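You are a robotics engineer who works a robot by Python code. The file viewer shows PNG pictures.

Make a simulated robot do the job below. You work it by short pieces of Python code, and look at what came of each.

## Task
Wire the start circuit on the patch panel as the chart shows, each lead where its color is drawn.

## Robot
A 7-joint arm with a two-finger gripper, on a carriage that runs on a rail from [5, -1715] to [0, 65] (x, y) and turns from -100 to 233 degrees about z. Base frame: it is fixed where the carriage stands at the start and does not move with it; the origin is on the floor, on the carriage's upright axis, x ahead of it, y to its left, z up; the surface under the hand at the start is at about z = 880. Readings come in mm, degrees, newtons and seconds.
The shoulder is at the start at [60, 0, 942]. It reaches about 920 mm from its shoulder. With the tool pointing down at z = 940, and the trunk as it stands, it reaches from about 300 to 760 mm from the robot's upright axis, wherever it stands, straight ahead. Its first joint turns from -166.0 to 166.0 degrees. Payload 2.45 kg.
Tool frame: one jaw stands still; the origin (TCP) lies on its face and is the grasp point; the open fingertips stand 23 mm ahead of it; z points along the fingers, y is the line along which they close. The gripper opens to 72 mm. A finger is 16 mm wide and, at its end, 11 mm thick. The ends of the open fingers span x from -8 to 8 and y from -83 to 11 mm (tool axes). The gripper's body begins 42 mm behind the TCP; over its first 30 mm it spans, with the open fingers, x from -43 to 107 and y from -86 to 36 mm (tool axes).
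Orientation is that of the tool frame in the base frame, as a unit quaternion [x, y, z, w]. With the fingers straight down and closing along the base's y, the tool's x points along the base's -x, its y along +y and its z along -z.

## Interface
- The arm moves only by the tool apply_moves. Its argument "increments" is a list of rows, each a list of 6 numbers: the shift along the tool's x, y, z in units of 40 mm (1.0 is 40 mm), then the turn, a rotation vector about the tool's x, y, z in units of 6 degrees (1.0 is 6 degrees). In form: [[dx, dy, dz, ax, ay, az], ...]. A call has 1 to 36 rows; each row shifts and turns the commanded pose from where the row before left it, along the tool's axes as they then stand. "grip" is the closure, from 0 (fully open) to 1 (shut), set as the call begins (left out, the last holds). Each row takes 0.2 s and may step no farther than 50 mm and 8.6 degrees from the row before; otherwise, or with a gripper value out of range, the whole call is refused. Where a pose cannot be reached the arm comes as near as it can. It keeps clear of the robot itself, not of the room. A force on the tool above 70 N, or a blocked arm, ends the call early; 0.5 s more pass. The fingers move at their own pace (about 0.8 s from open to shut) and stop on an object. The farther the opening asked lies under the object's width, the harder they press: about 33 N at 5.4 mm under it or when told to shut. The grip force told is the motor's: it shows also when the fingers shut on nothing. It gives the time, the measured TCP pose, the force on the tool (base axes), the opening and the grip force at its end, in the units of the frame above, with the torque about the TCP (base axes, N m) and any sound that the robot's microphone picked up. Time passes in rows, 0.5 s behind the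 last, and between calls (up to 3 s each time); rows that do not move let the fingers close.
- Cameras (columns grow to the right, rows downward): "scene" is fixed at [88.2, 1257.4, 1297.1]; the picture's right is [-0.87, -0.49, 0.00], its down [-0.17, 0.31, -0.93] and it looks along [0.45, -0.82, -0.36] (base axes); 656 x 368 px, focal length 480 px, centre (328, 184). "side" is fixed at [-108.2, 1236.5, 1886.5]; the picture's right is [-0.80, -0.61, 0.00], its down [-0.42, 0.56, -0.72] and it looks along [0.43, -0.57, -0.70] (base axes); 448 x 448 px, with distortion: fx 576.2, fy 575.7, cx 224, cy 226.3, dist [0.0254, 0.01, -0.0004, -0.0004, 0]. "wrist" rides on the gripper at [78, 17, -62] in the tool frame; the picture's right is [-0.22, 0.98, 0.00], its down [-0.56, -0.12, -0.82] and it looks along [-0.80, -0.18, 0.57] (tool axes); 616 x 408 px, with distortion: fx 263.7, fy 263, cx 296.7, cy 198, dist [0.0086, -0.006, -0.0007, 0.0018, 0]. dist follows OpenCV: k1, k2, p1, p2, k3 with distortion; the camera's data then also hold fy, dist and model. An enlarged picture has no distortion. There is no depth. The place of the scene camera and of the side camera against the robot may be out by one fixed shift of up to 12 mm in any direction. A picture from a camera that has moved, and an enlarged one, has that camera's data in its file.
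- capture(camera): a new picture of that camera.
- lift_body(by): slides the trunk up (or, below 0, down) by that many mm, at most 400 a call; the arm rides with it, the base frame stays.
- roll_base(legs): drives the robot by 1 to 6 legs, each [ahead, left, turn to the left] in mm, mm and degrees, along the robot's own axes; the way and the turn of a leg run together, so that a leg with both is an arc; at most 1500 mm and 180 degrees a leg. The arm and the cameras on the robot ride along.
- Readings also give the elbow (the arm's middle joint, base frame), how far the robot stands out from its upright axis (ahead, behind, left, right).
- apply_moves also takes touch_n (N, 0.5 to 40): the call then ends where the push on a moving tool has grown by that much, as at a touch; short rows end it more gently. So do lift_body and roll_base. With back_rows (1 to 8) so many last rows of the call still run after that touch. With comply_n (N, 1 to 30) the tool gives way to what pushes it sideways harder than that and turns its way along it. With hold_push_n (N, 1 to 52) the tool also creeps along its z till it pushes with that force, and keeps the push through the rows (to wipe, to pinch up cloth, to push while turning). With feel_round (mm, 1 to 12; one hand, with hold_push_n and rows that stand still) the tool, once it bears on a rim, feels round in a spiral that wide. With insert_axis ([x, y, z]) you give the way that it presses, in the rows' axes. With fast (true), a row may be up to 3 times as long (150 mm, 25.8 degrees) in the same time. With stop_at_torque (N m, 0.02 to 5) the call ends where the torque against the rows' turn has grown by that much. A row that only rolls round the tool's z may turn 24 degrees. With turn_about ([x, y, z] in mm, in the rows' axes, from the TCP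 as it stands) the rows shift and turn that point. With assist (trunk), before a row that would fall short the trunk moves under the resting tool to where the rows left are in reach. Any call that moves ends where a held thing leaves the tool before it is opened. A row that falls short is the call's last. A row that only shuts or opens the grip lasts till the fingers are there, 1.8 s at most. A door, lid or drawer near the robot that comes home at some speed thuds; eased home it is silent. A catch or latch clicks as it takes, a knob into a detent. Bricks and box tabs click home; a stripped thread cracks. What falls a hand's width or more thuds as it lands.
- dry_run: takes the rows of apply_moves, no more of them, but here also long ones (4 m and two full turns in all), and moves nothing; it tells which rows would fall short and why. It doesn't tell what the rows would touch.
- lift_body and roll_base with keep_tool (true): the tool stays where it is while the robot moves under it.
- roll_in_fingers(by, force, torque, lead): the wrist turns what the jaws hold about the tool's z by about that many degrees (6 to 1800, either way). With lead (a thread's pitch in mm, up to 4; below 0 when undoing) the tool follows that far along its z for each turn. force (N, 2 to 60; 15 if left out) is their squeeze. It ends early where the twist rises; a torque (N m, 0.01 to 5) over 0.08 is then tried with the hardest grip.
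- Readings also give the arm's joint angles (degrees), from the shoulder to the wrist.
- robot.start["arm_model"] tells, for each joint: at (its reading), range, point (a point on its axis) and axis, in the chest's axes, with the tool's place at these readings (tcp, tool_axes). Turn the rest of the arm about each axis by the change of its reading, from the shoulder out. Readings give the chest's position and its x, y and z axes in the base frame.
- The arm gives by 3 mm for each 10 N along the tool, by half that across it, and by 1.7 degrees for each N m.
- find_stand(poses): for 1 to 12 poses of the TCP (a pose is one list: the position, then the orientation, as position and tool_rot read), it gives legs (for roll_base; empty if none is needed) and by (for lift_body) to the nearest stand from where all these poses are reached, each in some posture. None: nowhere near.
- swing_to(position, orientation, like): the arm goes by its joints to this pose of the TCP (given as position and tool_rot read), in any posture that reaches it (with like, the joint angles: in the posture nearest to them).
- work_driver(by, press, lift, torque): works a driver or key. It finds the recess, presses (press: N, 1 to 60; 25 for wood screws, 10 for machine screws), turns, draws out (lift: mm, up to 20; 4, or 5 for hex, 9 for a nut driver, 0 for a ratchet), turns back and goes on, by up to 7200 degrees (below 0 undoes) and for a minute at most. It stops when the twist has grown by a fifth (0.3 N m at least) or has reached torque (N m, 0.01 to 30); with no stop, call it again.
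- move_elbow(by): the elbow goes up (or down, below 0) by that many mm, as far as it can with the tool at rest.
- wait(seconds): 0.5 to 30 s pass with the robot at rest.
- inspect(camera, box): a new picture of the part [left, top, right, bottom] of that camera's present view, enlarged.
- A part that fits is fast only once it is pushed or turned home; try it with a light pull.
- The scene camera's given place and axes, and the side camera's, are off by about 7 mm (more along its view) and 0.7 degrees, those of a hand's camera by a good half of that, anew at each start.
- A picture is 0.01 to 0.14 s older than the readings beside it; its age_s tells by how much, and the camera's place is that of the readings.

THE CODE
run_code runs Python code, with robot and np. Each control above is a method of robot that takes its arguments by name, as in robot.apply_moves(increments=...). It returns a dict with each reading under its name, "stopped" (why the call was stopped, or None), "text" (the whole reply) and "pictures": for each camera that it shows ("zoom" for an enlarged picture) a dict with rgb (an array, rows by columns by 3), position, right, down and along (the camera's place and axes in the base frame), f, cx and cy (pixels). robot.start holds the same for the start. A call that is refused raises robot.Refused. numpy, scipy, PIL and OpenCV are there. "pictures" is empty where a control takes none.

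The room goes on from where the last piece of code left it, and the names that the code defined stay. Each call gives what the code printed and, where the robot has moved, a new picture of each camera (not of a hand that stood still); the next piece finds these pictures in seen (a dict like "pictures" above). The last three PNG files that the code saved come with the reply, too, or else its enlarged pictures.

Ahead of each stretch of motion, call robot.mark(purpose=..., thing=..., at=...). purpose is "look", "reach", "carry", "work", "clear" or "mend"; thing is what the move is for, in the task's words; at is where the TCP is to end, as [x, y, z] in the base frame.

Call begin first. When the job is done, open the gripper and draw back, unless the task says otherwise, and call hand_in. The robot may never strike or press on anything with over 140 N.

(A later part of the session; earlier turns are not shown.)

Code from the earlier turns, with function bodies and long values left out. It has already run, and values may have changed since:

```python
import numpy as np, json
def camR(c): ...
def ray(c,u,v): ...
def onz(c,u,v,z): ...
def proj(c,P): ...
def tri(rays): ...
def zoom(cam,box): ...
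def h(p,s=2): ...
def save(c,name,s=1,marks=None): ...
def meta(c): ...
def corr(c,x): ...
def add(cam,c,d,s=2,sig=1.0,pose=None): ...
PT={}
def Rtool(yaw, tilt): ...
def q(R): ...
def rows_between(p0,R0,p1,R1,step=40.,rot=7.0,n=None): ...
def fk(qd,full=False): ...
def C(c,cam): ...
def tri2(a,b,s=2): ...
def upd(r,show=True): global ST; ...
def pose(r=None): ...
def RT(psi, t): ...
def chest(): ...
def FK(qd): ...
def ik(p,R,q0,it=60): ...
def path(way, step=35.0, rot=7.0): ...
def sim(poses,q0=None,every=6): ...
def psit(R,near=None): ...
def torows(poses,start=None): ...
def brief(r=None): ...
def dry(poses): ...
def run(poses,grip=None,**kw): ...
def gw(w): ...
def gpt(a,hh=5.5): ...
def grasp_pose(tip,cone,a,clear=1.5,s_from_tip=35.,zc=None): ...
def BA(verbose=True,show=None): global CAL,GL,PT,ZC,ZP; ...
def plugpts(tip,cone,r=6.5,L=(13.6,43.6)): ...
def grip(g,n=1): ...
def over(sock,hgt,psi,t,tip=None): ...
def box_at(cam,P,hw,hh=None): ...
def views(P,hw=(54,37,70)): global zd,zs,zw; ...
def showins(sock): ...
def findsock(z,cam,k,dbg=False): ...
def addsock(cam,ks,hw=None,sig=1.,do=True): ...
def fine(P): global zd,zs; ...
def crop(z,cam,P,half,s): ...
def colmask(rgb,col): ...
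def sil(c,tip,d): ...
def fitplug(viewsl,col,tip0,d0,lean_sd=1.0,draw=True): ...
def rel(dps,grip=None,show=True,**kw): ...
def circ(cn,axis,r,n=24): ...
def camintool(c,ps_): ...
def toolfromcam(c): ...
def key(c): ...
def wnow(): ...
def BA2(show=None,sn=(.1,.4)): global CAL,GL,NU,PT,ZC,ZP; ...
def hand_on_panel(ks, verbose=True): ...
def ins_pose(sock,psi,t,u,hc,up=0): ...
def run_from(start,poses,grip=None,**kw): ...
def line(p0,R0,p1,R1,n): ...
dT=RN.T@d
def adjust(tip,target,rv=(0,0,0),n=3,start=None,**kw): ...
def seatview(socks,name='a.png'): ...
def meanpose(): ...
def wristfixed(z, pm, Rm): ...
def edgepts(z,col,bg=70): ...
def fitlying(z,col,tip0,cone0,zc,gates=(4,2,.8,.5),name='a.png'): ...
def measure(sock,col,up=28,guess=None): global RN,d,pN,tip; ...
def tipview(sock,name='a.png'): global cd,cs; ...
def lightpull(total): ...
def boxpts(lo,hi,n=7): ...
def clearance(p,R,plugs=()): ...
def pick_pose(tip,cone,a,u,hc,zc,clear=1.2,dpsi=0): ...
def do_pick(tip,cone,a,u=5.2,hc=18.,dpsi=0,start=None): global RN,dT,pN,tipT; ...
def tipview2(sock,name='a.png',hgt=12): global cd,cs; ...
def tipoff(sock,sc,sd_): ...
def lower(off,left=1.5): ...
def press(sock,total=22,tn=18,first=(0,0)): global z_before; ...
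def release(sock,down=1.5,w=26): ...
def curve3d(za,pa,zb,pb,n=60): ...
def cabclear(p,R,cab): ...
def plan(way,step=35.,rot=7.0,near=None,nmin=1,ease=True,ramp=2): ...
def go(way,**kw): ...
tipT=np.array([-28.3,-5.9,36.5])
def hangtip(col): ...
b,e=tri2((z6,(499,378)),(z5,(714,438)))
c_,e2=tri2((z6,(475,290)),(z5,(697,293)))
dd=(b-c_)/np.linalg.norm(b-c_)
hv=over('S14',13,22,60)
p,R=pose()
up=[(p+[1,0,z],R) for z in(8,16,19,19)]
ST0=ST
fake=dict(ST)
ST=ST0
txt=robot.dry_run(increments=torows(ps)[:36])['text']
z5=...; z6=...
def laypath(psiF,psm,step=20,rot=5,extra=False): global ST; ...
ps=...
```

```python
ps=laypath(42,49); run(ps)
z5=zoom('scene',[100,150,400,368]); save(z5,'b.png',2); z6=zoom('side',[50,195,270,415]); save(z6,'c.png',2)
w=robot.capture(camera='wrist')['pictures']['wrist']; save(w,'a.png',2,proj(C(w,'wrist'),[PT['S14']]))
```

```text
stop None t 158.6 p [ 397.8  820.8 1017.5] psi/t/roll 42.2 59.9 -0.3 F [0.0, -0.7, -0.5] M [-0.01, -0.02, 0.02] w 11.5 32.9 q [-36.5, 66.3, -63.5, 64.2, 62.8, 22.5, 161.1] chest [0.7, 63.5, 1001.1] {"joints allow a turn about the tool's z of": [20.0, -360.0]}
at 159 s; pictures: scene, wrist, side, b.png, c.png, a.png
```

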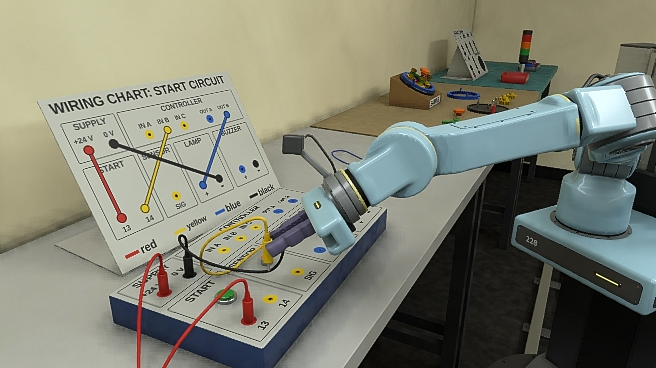

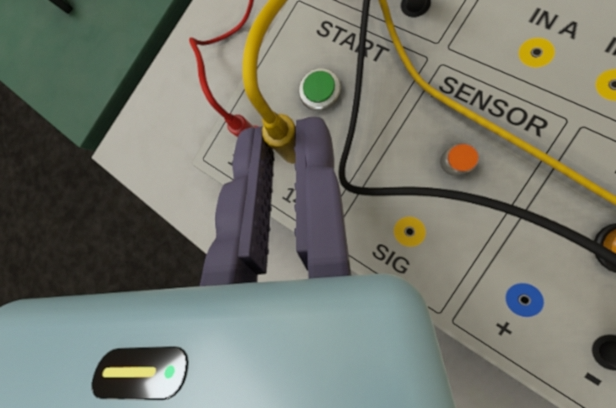

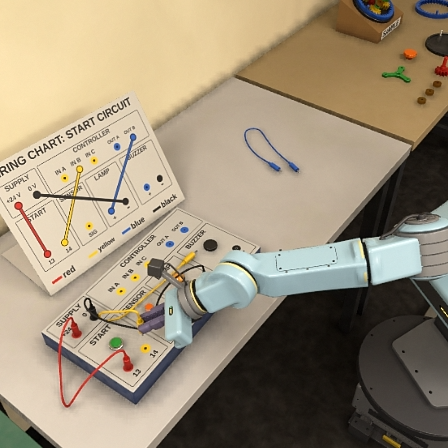

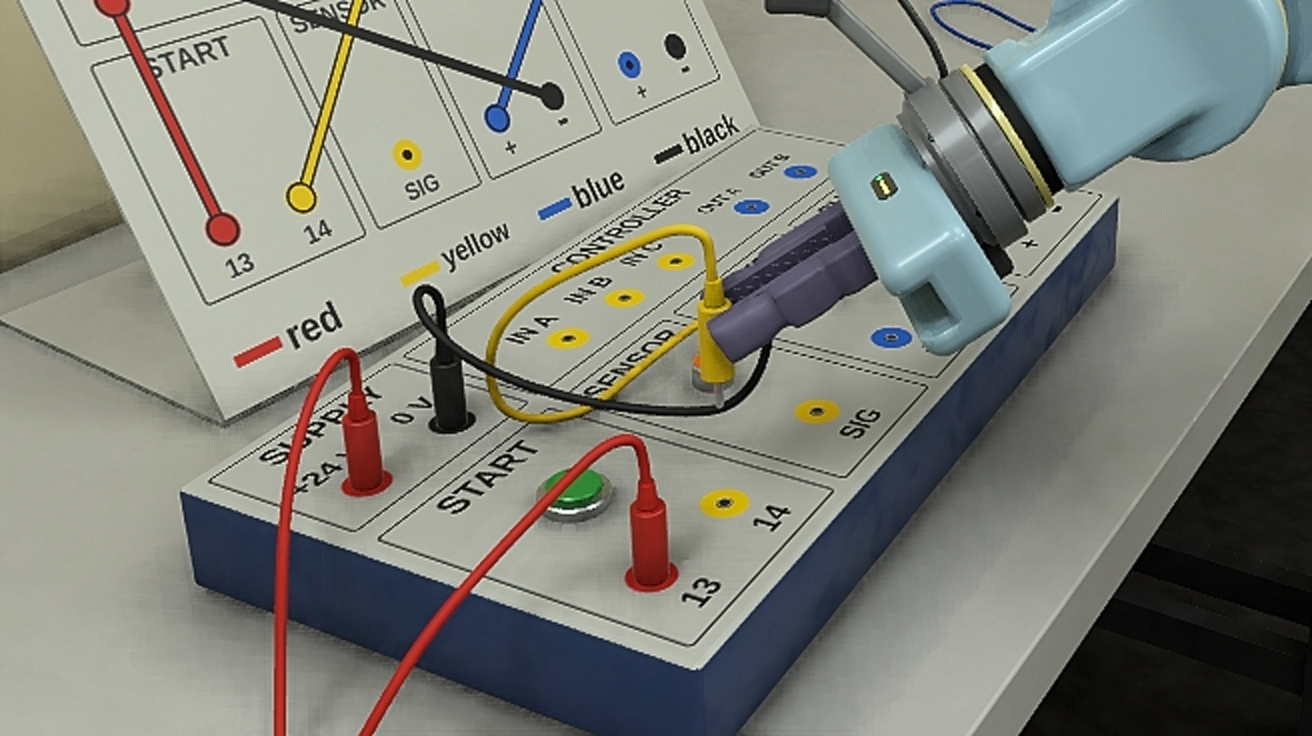

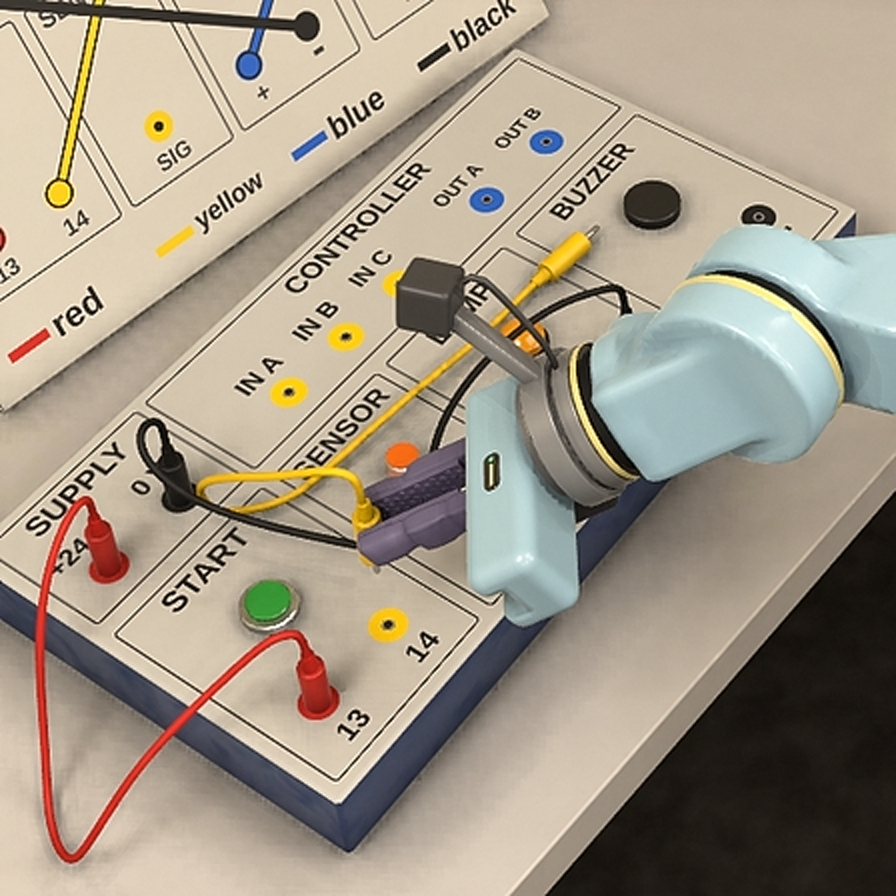

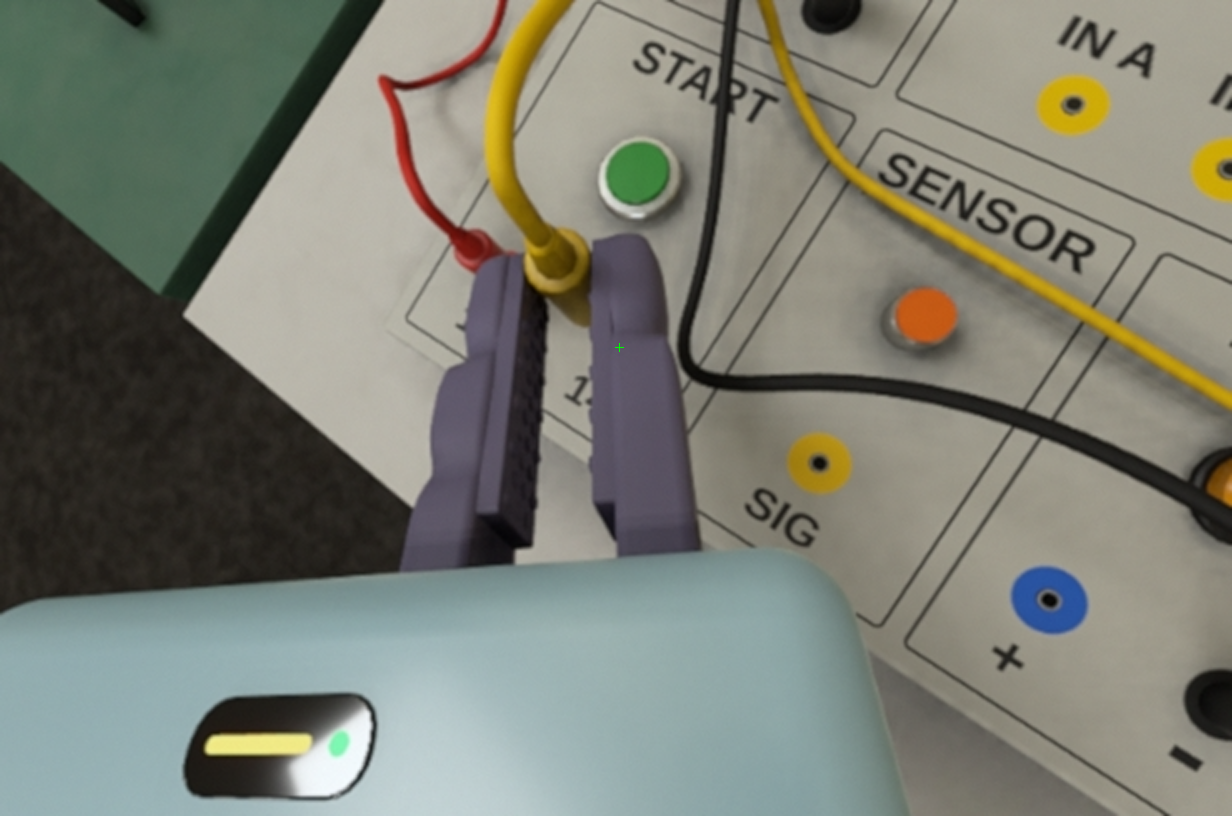

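```python
pN,RN,nu=hand_on_panel(['SIG','LP','INA']); off=pN+RN@tipT-PT['S14']; print('by wrist',off)
lower(off,left=9)
pN,RN,nu=hand_on_panel(['SIG','LP','INA']); offw=pN+RN@tipT-PT['S14']; print('by wrist',offw)
fine(PT['S14']+[0,0,26]); tip,d=fitplug([(zs,'scene'),(zd,'side')],'y',pN+RN@tipT,RN@dT,lean_sd=.4); print(tip-PT['S14'],np.degrees(d[:2]))
tipview2('S14','c.png',9)
```

```text
sockets ['SIG', 'LP', 'INA'] nu [ 0.14 -0.01  0.11 -0.2   0.4  -0.49] res [-0.1  0.4  0.9  0.5 -1.  -0.6] tool [ 397.68  820.43 1017.15] (np.float64(42.42634326633968), np.float64(59.902353714550415))
by wrist [-0.53 -1.08 45.03]
stop None t 159.8 p [400.1 821.5 981.7] psi/t/roll 42.1 59.9 -0.4 F [-0.6, 0.6, -0.3] M [0.0, 0.02, -0.02] w 11.5 32.9 q [-35.6, 67.2, -59.0, 65.8, 66.9, 17.0, 158.4] chest [0.8, 63.4, 1001.1] {"joints allow a turn about the tool's z of": [20.0, -360.0]}
sockets ['SIG', 'LP'] nu [ 0.18 -0.05 -0.05  0.29  1.67 -0.45] res [ 0.   1.3  0.2 -0.2] tool [399.58 820.31 981.88] (np.float64(42.28510593933697), np.float64(59.86101428014008))
by wrist [ 1.45 -1.32  9.73]
fit n [190, 61] rms 0.12 dr -0.10 sd [0.15 0.17 0.12 0.32 0.29]
[1.79 0.4  7.65] [ 1.48 -0.1 ]
at 160 s; pictures: scene, wrist, side, a.png, b.png, c.png
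```

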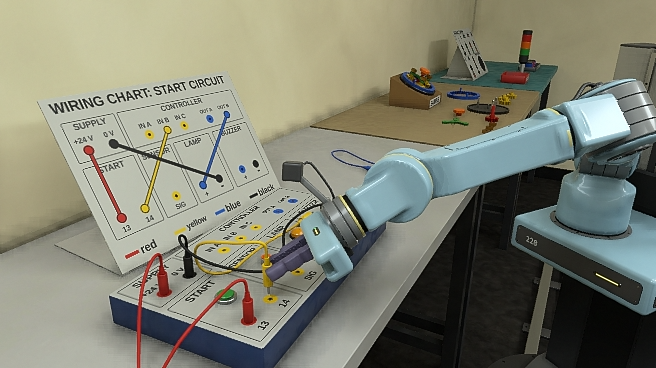

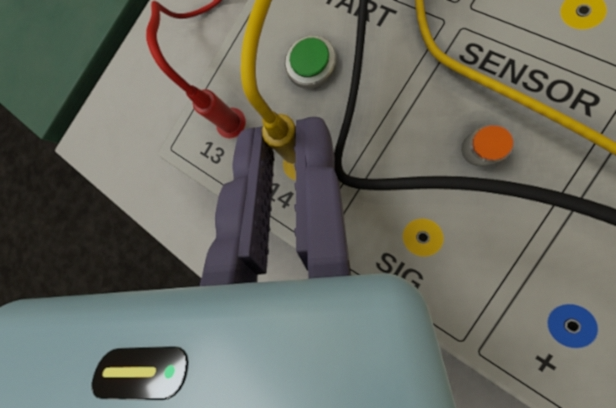

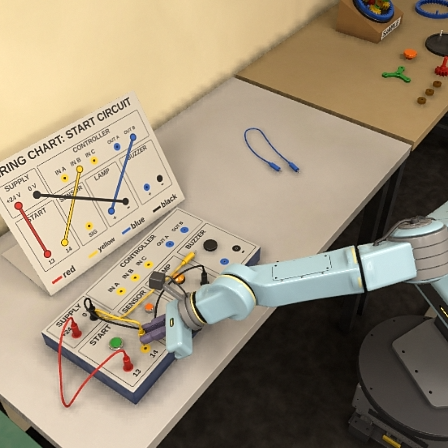

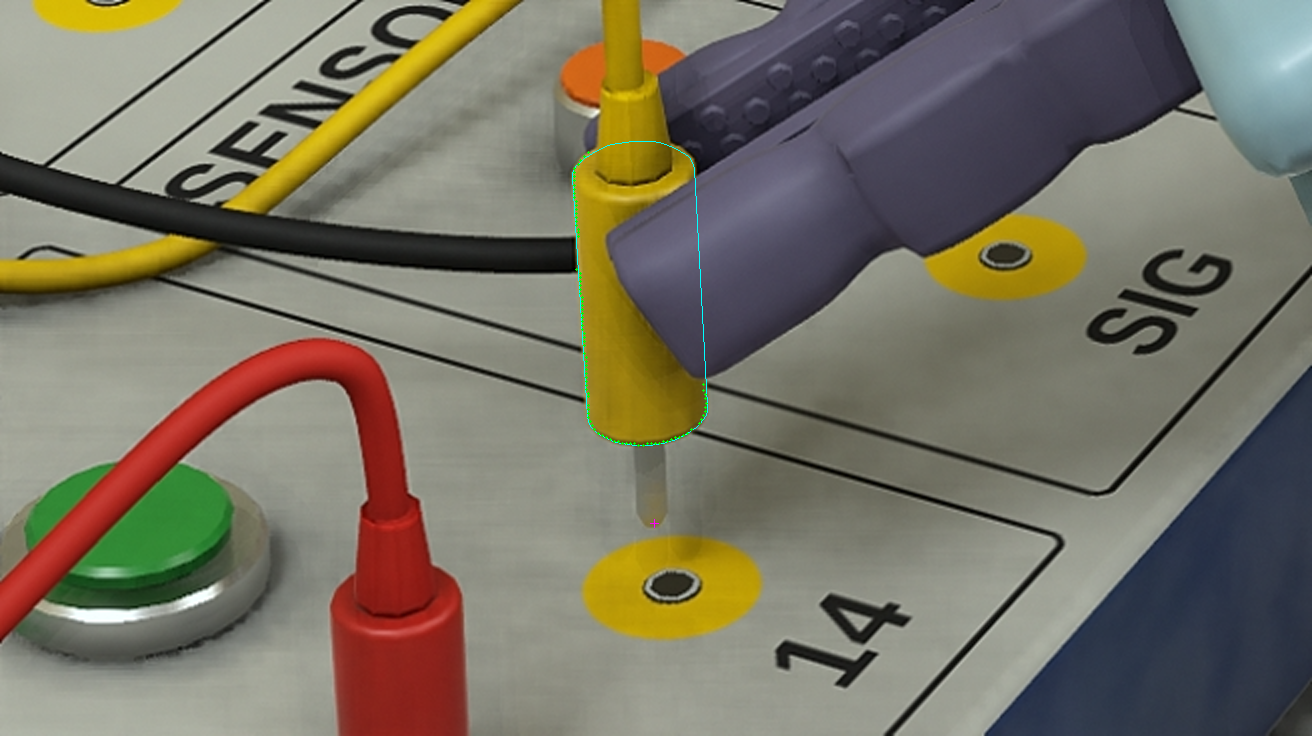

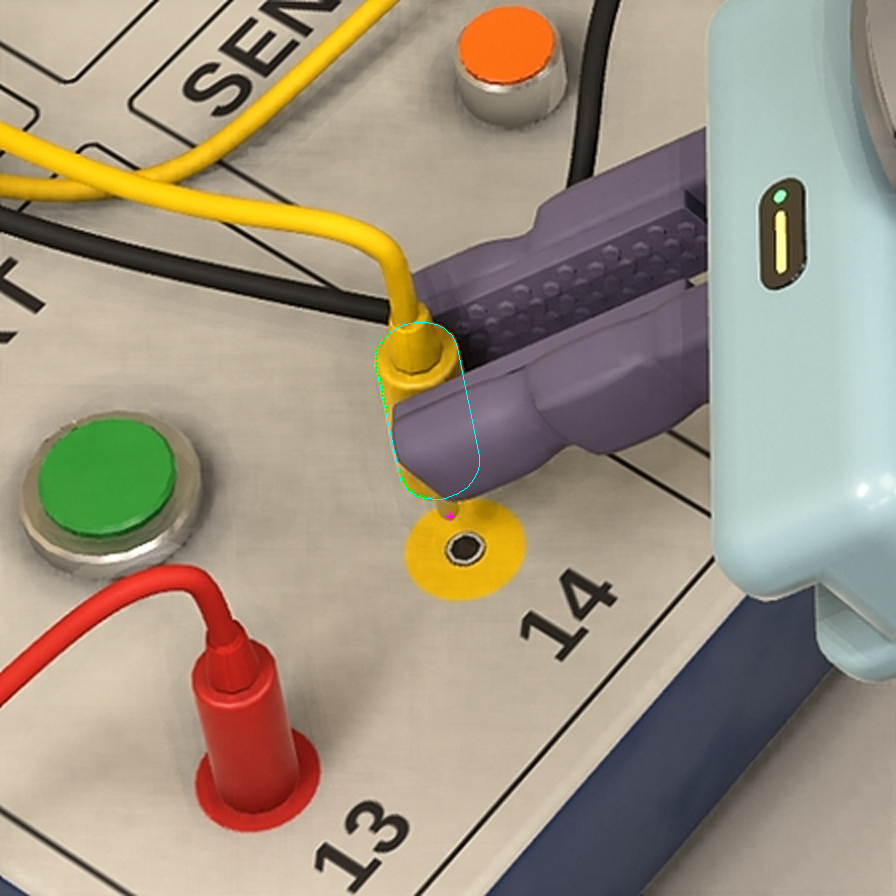

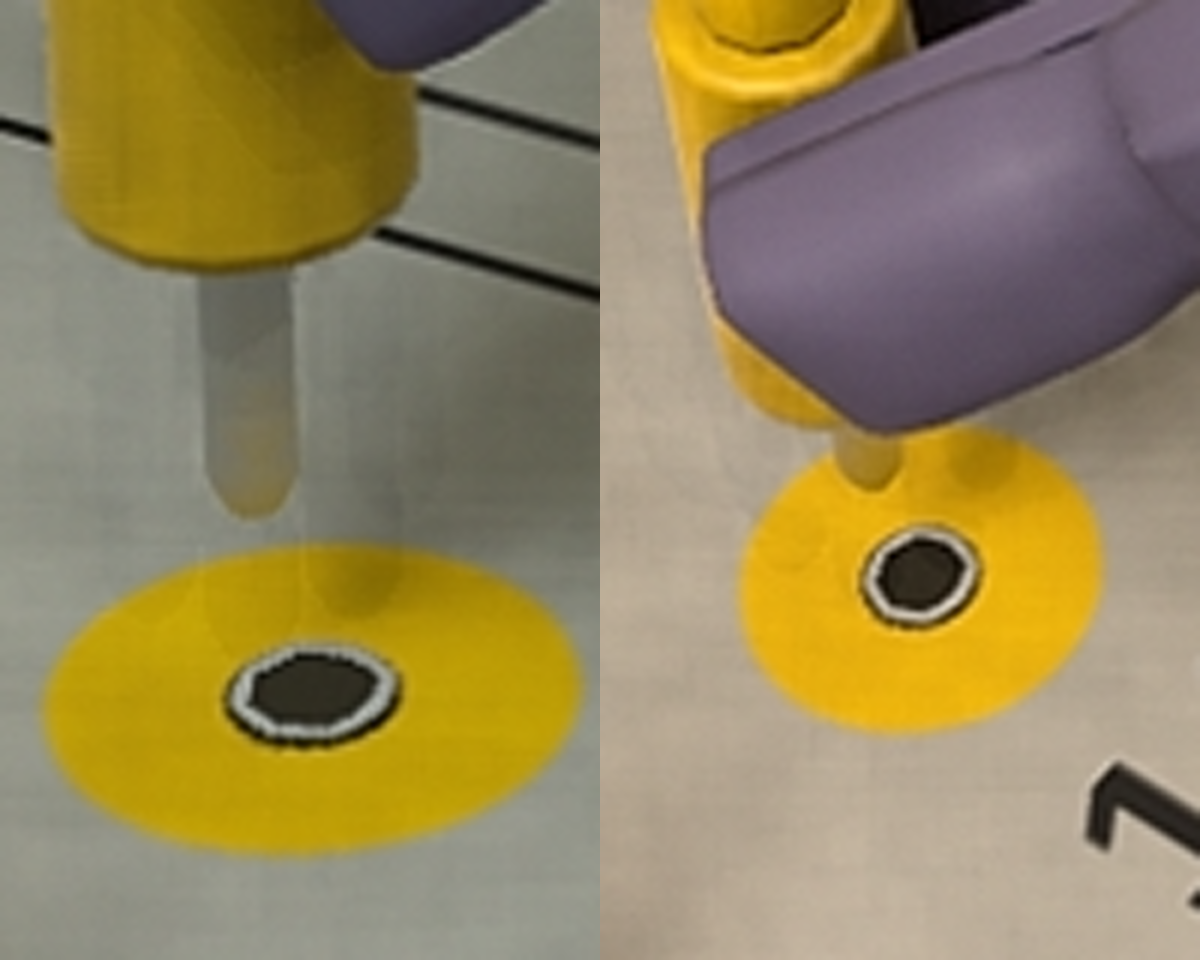

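```python
off=tipoff('S14',(252,509),(873,476))
lower(.6*off+.4*(tip-PT['S14'])); tipview('S14')
```

```text
tip off [ 2.42 -0.01  7.16] [0.05, 0.05]
stop None t 160.7 p [397.5 821.1 975.9] psi/t/roll 42.1 59.9 -0.4 F [0.1, -0.2, -1.3] M [-0.02, 0.03, 0.0] w 11.5 32.8 q [-35.7, 67.4, -58.4, 66.1, 67.5, 16.2, 158.1] chest [0.8, 63.4, 1001.1] {"joints allow a turn about the tool's z of": [20.0, -360.0]}
at 161 s; pictures: scene, wrist, side, a.png
```

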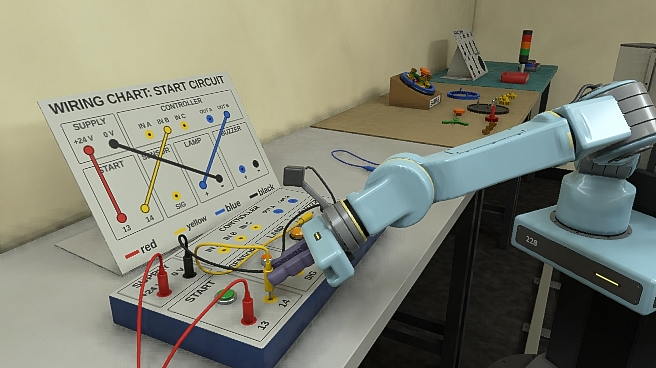

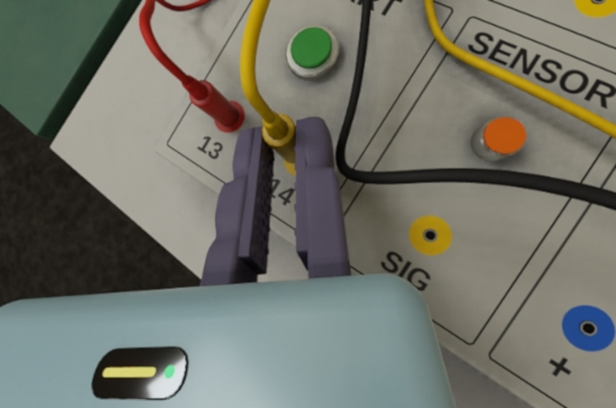

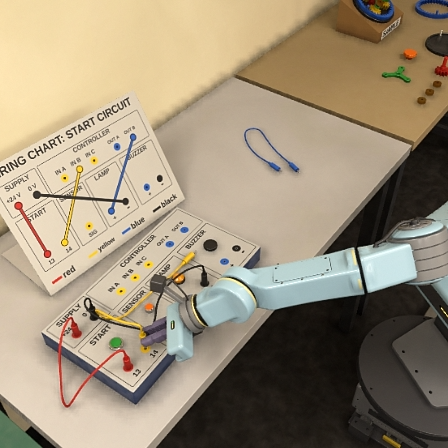

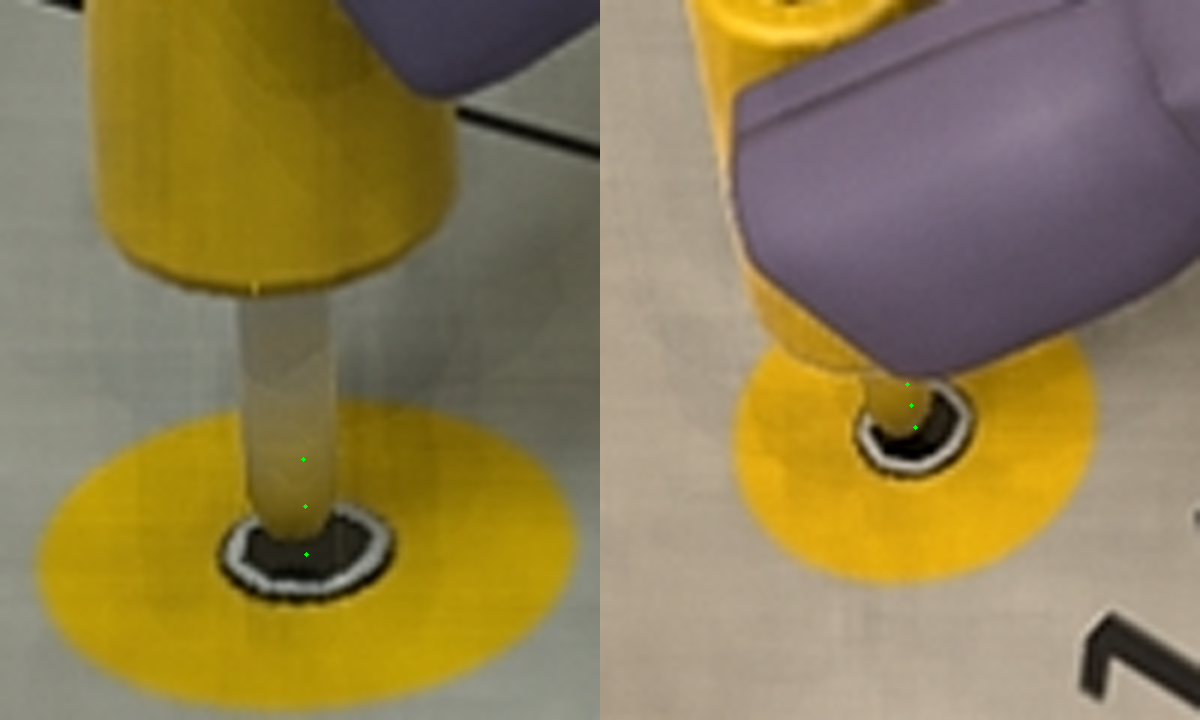

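```python
import inspect as _i
print(PT)
print(tipT,dT)
tipview('S14')
```

```text
{'B1c': array([530.86, 139.46, 886.47]), 'B1t': array([479.69, 160.06, 886.52]), 'B2c': array([573.65, 174.54, 886.4 ]), 'B2t': array([520.7 , 184.94, 886.47]), 'BM': array([425.85, 519.95, 929.36]), 'BP': array([422.99, 567.96, 929.36]), 'INA': array([544.42, 765.81, 929.37]), 'INB': array([547.12, 720.9 , 929.37]), 'INC': array([549.86, 675.9 , 929.37]), 'K1c': array([385.75, 352.13, 886.34]), 'K1t': array([331.76, 352.15, 886.37]), 'K2c': array([386.68, 394.93, 886.43]), 'K2t': array([332.82, 394.45, 886.44]), 'LM': array([418.52, 642.82, 929.37]), 'LP': array([415.68, 690.85, 929.38]), 'OA': array([554.2 , 600.9 , 929.37]), 'OB': array([557.47, 546.02, 929.4 ]), 'R1c': array([445.05, 244.79, 886.4 ]), 'R1t': array([396.2 , 222.12, 886.79]), 'R2c': array([427.62, 282.52, 886.47]), 'R2t': array([378.25, 260.08, 886.75]), 'S13': array([403.92, 887.71, 929.36]), 'S14': array([406.9 , 837.78, 929.37]), 'SIG': array([411.35, 762.89, 929.36]), 'V0': array([539.6 , 845.89, 929.38]), 'V24': array([536.72, 895.71, 929.36]), 'Y1c': array([535.55,  13.69, 886.48]), 'Y1t': array([483.5 ,  -0.8 , 886.58]), 'Y2c': array([526.62,  46.65, 886.39]), 'Y2t': array([473.58,  36.48, 886.52]), 'c1': array([594.54, 935.85, 929.35]), 'c2': array([359.  , 920.33, 929.36]), 'c3': array([384.96, 485.5 , 929.36]), 'c4': array([622.41, 496.06, 929.35])}
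[-28.3  -5.9  36.5] [ 0.87  0.   -0.5 ]
at 161 s; pictures: a.png
```

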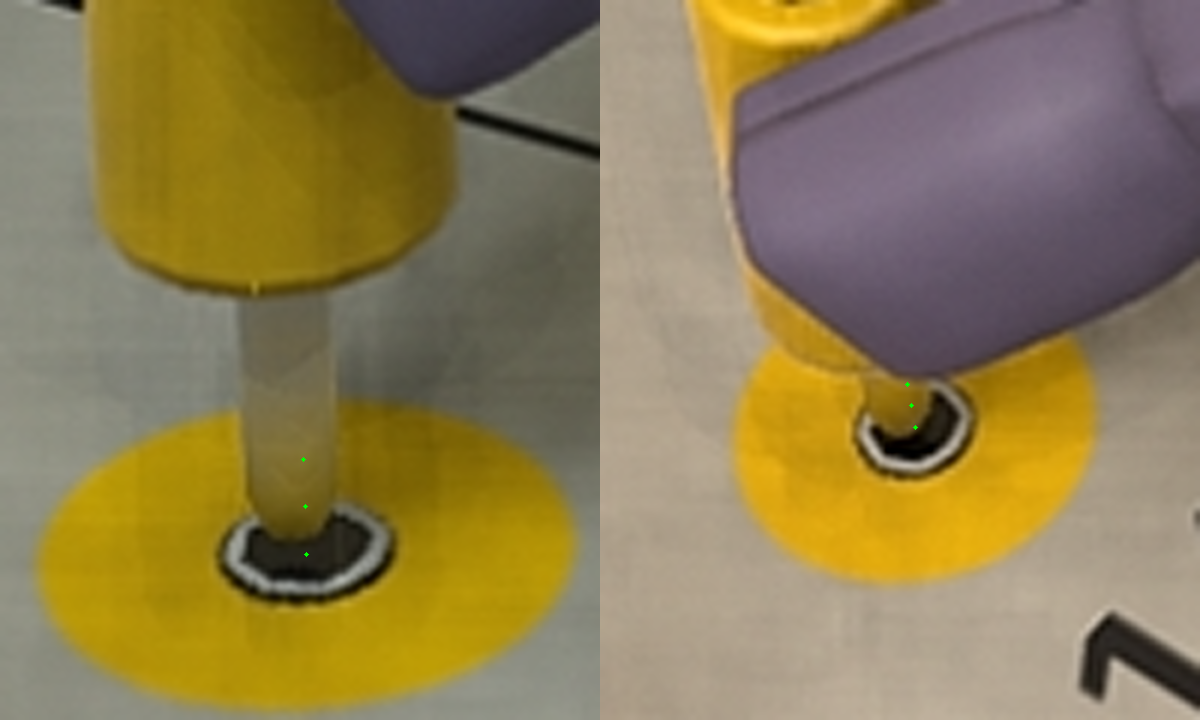

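```python
press('S14',22,first=(-.35,-.25)); print(ST['text']); seatview(['S14'])
```

```text
stop None t 163.7 p [396.5 819.9 961.5] psi/t/roll 42.1 60.8 -0.0 F [-1.1, -2.7, 11.6] M [0.08, -0.12, -0.01] w 11.5 33.0 q [-35.2, 67.8, -55.5, 66.9, 70.1, 12.1, 156.3] chest [-1.1, 60.8, 1000.8] {'mean force': [-0.48, -3.48, 11.52], "joints allow a turn about the tool's z of": [20.0, -360.0], 'heard': 'snap'}
sank 14.399999999999977
time_s: 163.7
position: [396.5, 819.9, 961.5]
tool_rot: [0.805, 0.31, 0.472, -0.182]
ft_force: [-1.1, -2.7, 11.6]
mean force: [-0.48, -3.48, 11.52]
moment: [0.08, -0.12, -0.01]
gripper_width: 11.5
gripper_force: 33.0
joint angles: [-35.2, 67.8, -55.5, 66.9, 70.1, 12.1, 156.3]
elbow: [53.0, 500.3, 1136.7]
joints allow a turn about the tool's z of: [20.0, -360.0]
trunk travel left (down, up): [-484.0, 106.0]
robot x, y, heading: [-1.1, 64.0, 56.4]
stands out: [880.0, 1722.0, 277.0, 1203.0]
chest position: [-1.1, 60.8, 1000.8]
chest axes: [[0.5516, 0.8341, 0.0011], [-0.8341, 0.5516, 0.0002], [-0.0004, -0.0011, 1.0]]
heard: snap
at 165 s; pictures: scene, wrist, side, a.png
```

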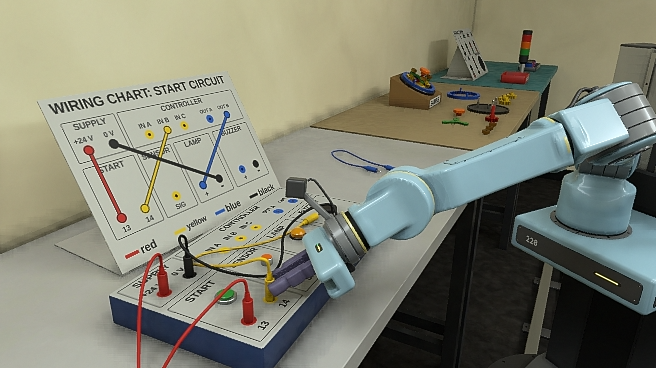

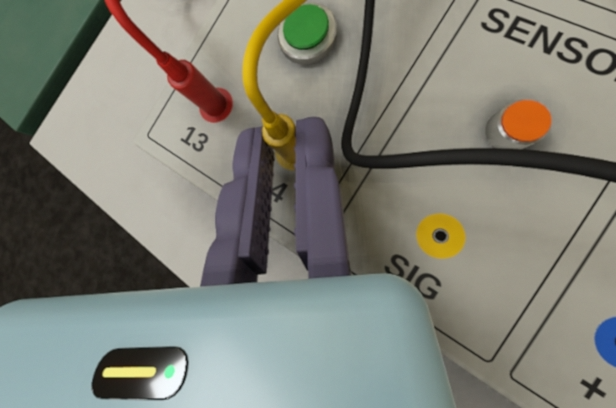

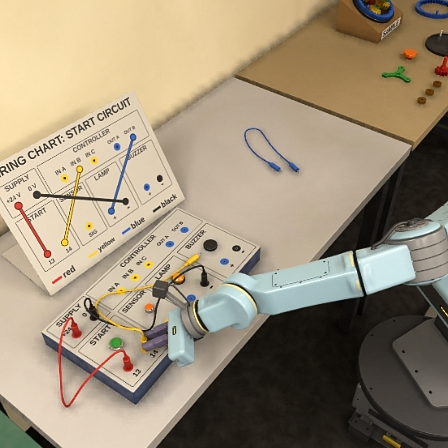

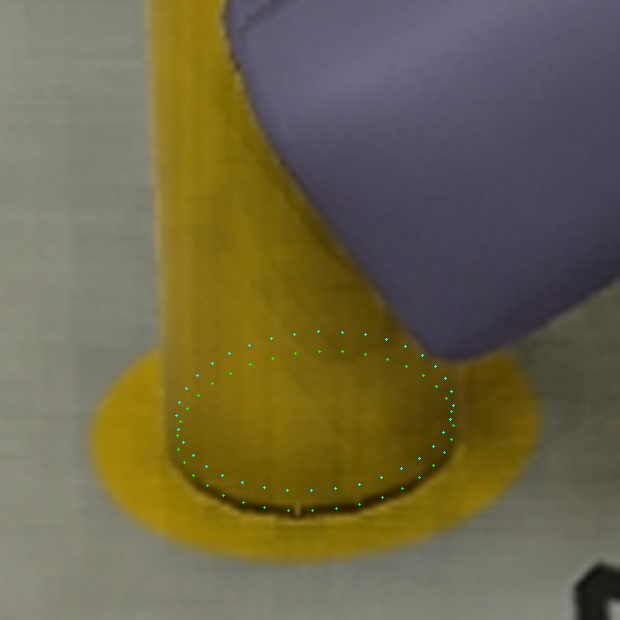

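```python
lightpull(8.8); seatview(['S14'])
z6=zoom('side',[110,215,230,335]); save(z6,'b.png',2)
z7=zoom('scene',[170,170,350,290]); save(z7,'c.png',2)
```

```text
stop None t 165.8 p [396.9 820.4 962. ] psi/t/roll 42.2 59.8 0.0 F [-0.8, -2.4, -3.1] M [-0.08, 0.05, 0.0] w 11.5 32.9 q [-35.5, 68.2, -57.1, 66.4, 68.7, 14.4, 157.5] chest [0.7, 63.3, 1001.9] {'mean force': [-0.89, -2.99, -2.99], "joints allow a turn about the tool's z of": [20.0, -360.0]}
at 166 s; pictures: scene, wrist, side, a.png, b.png, c.png
```

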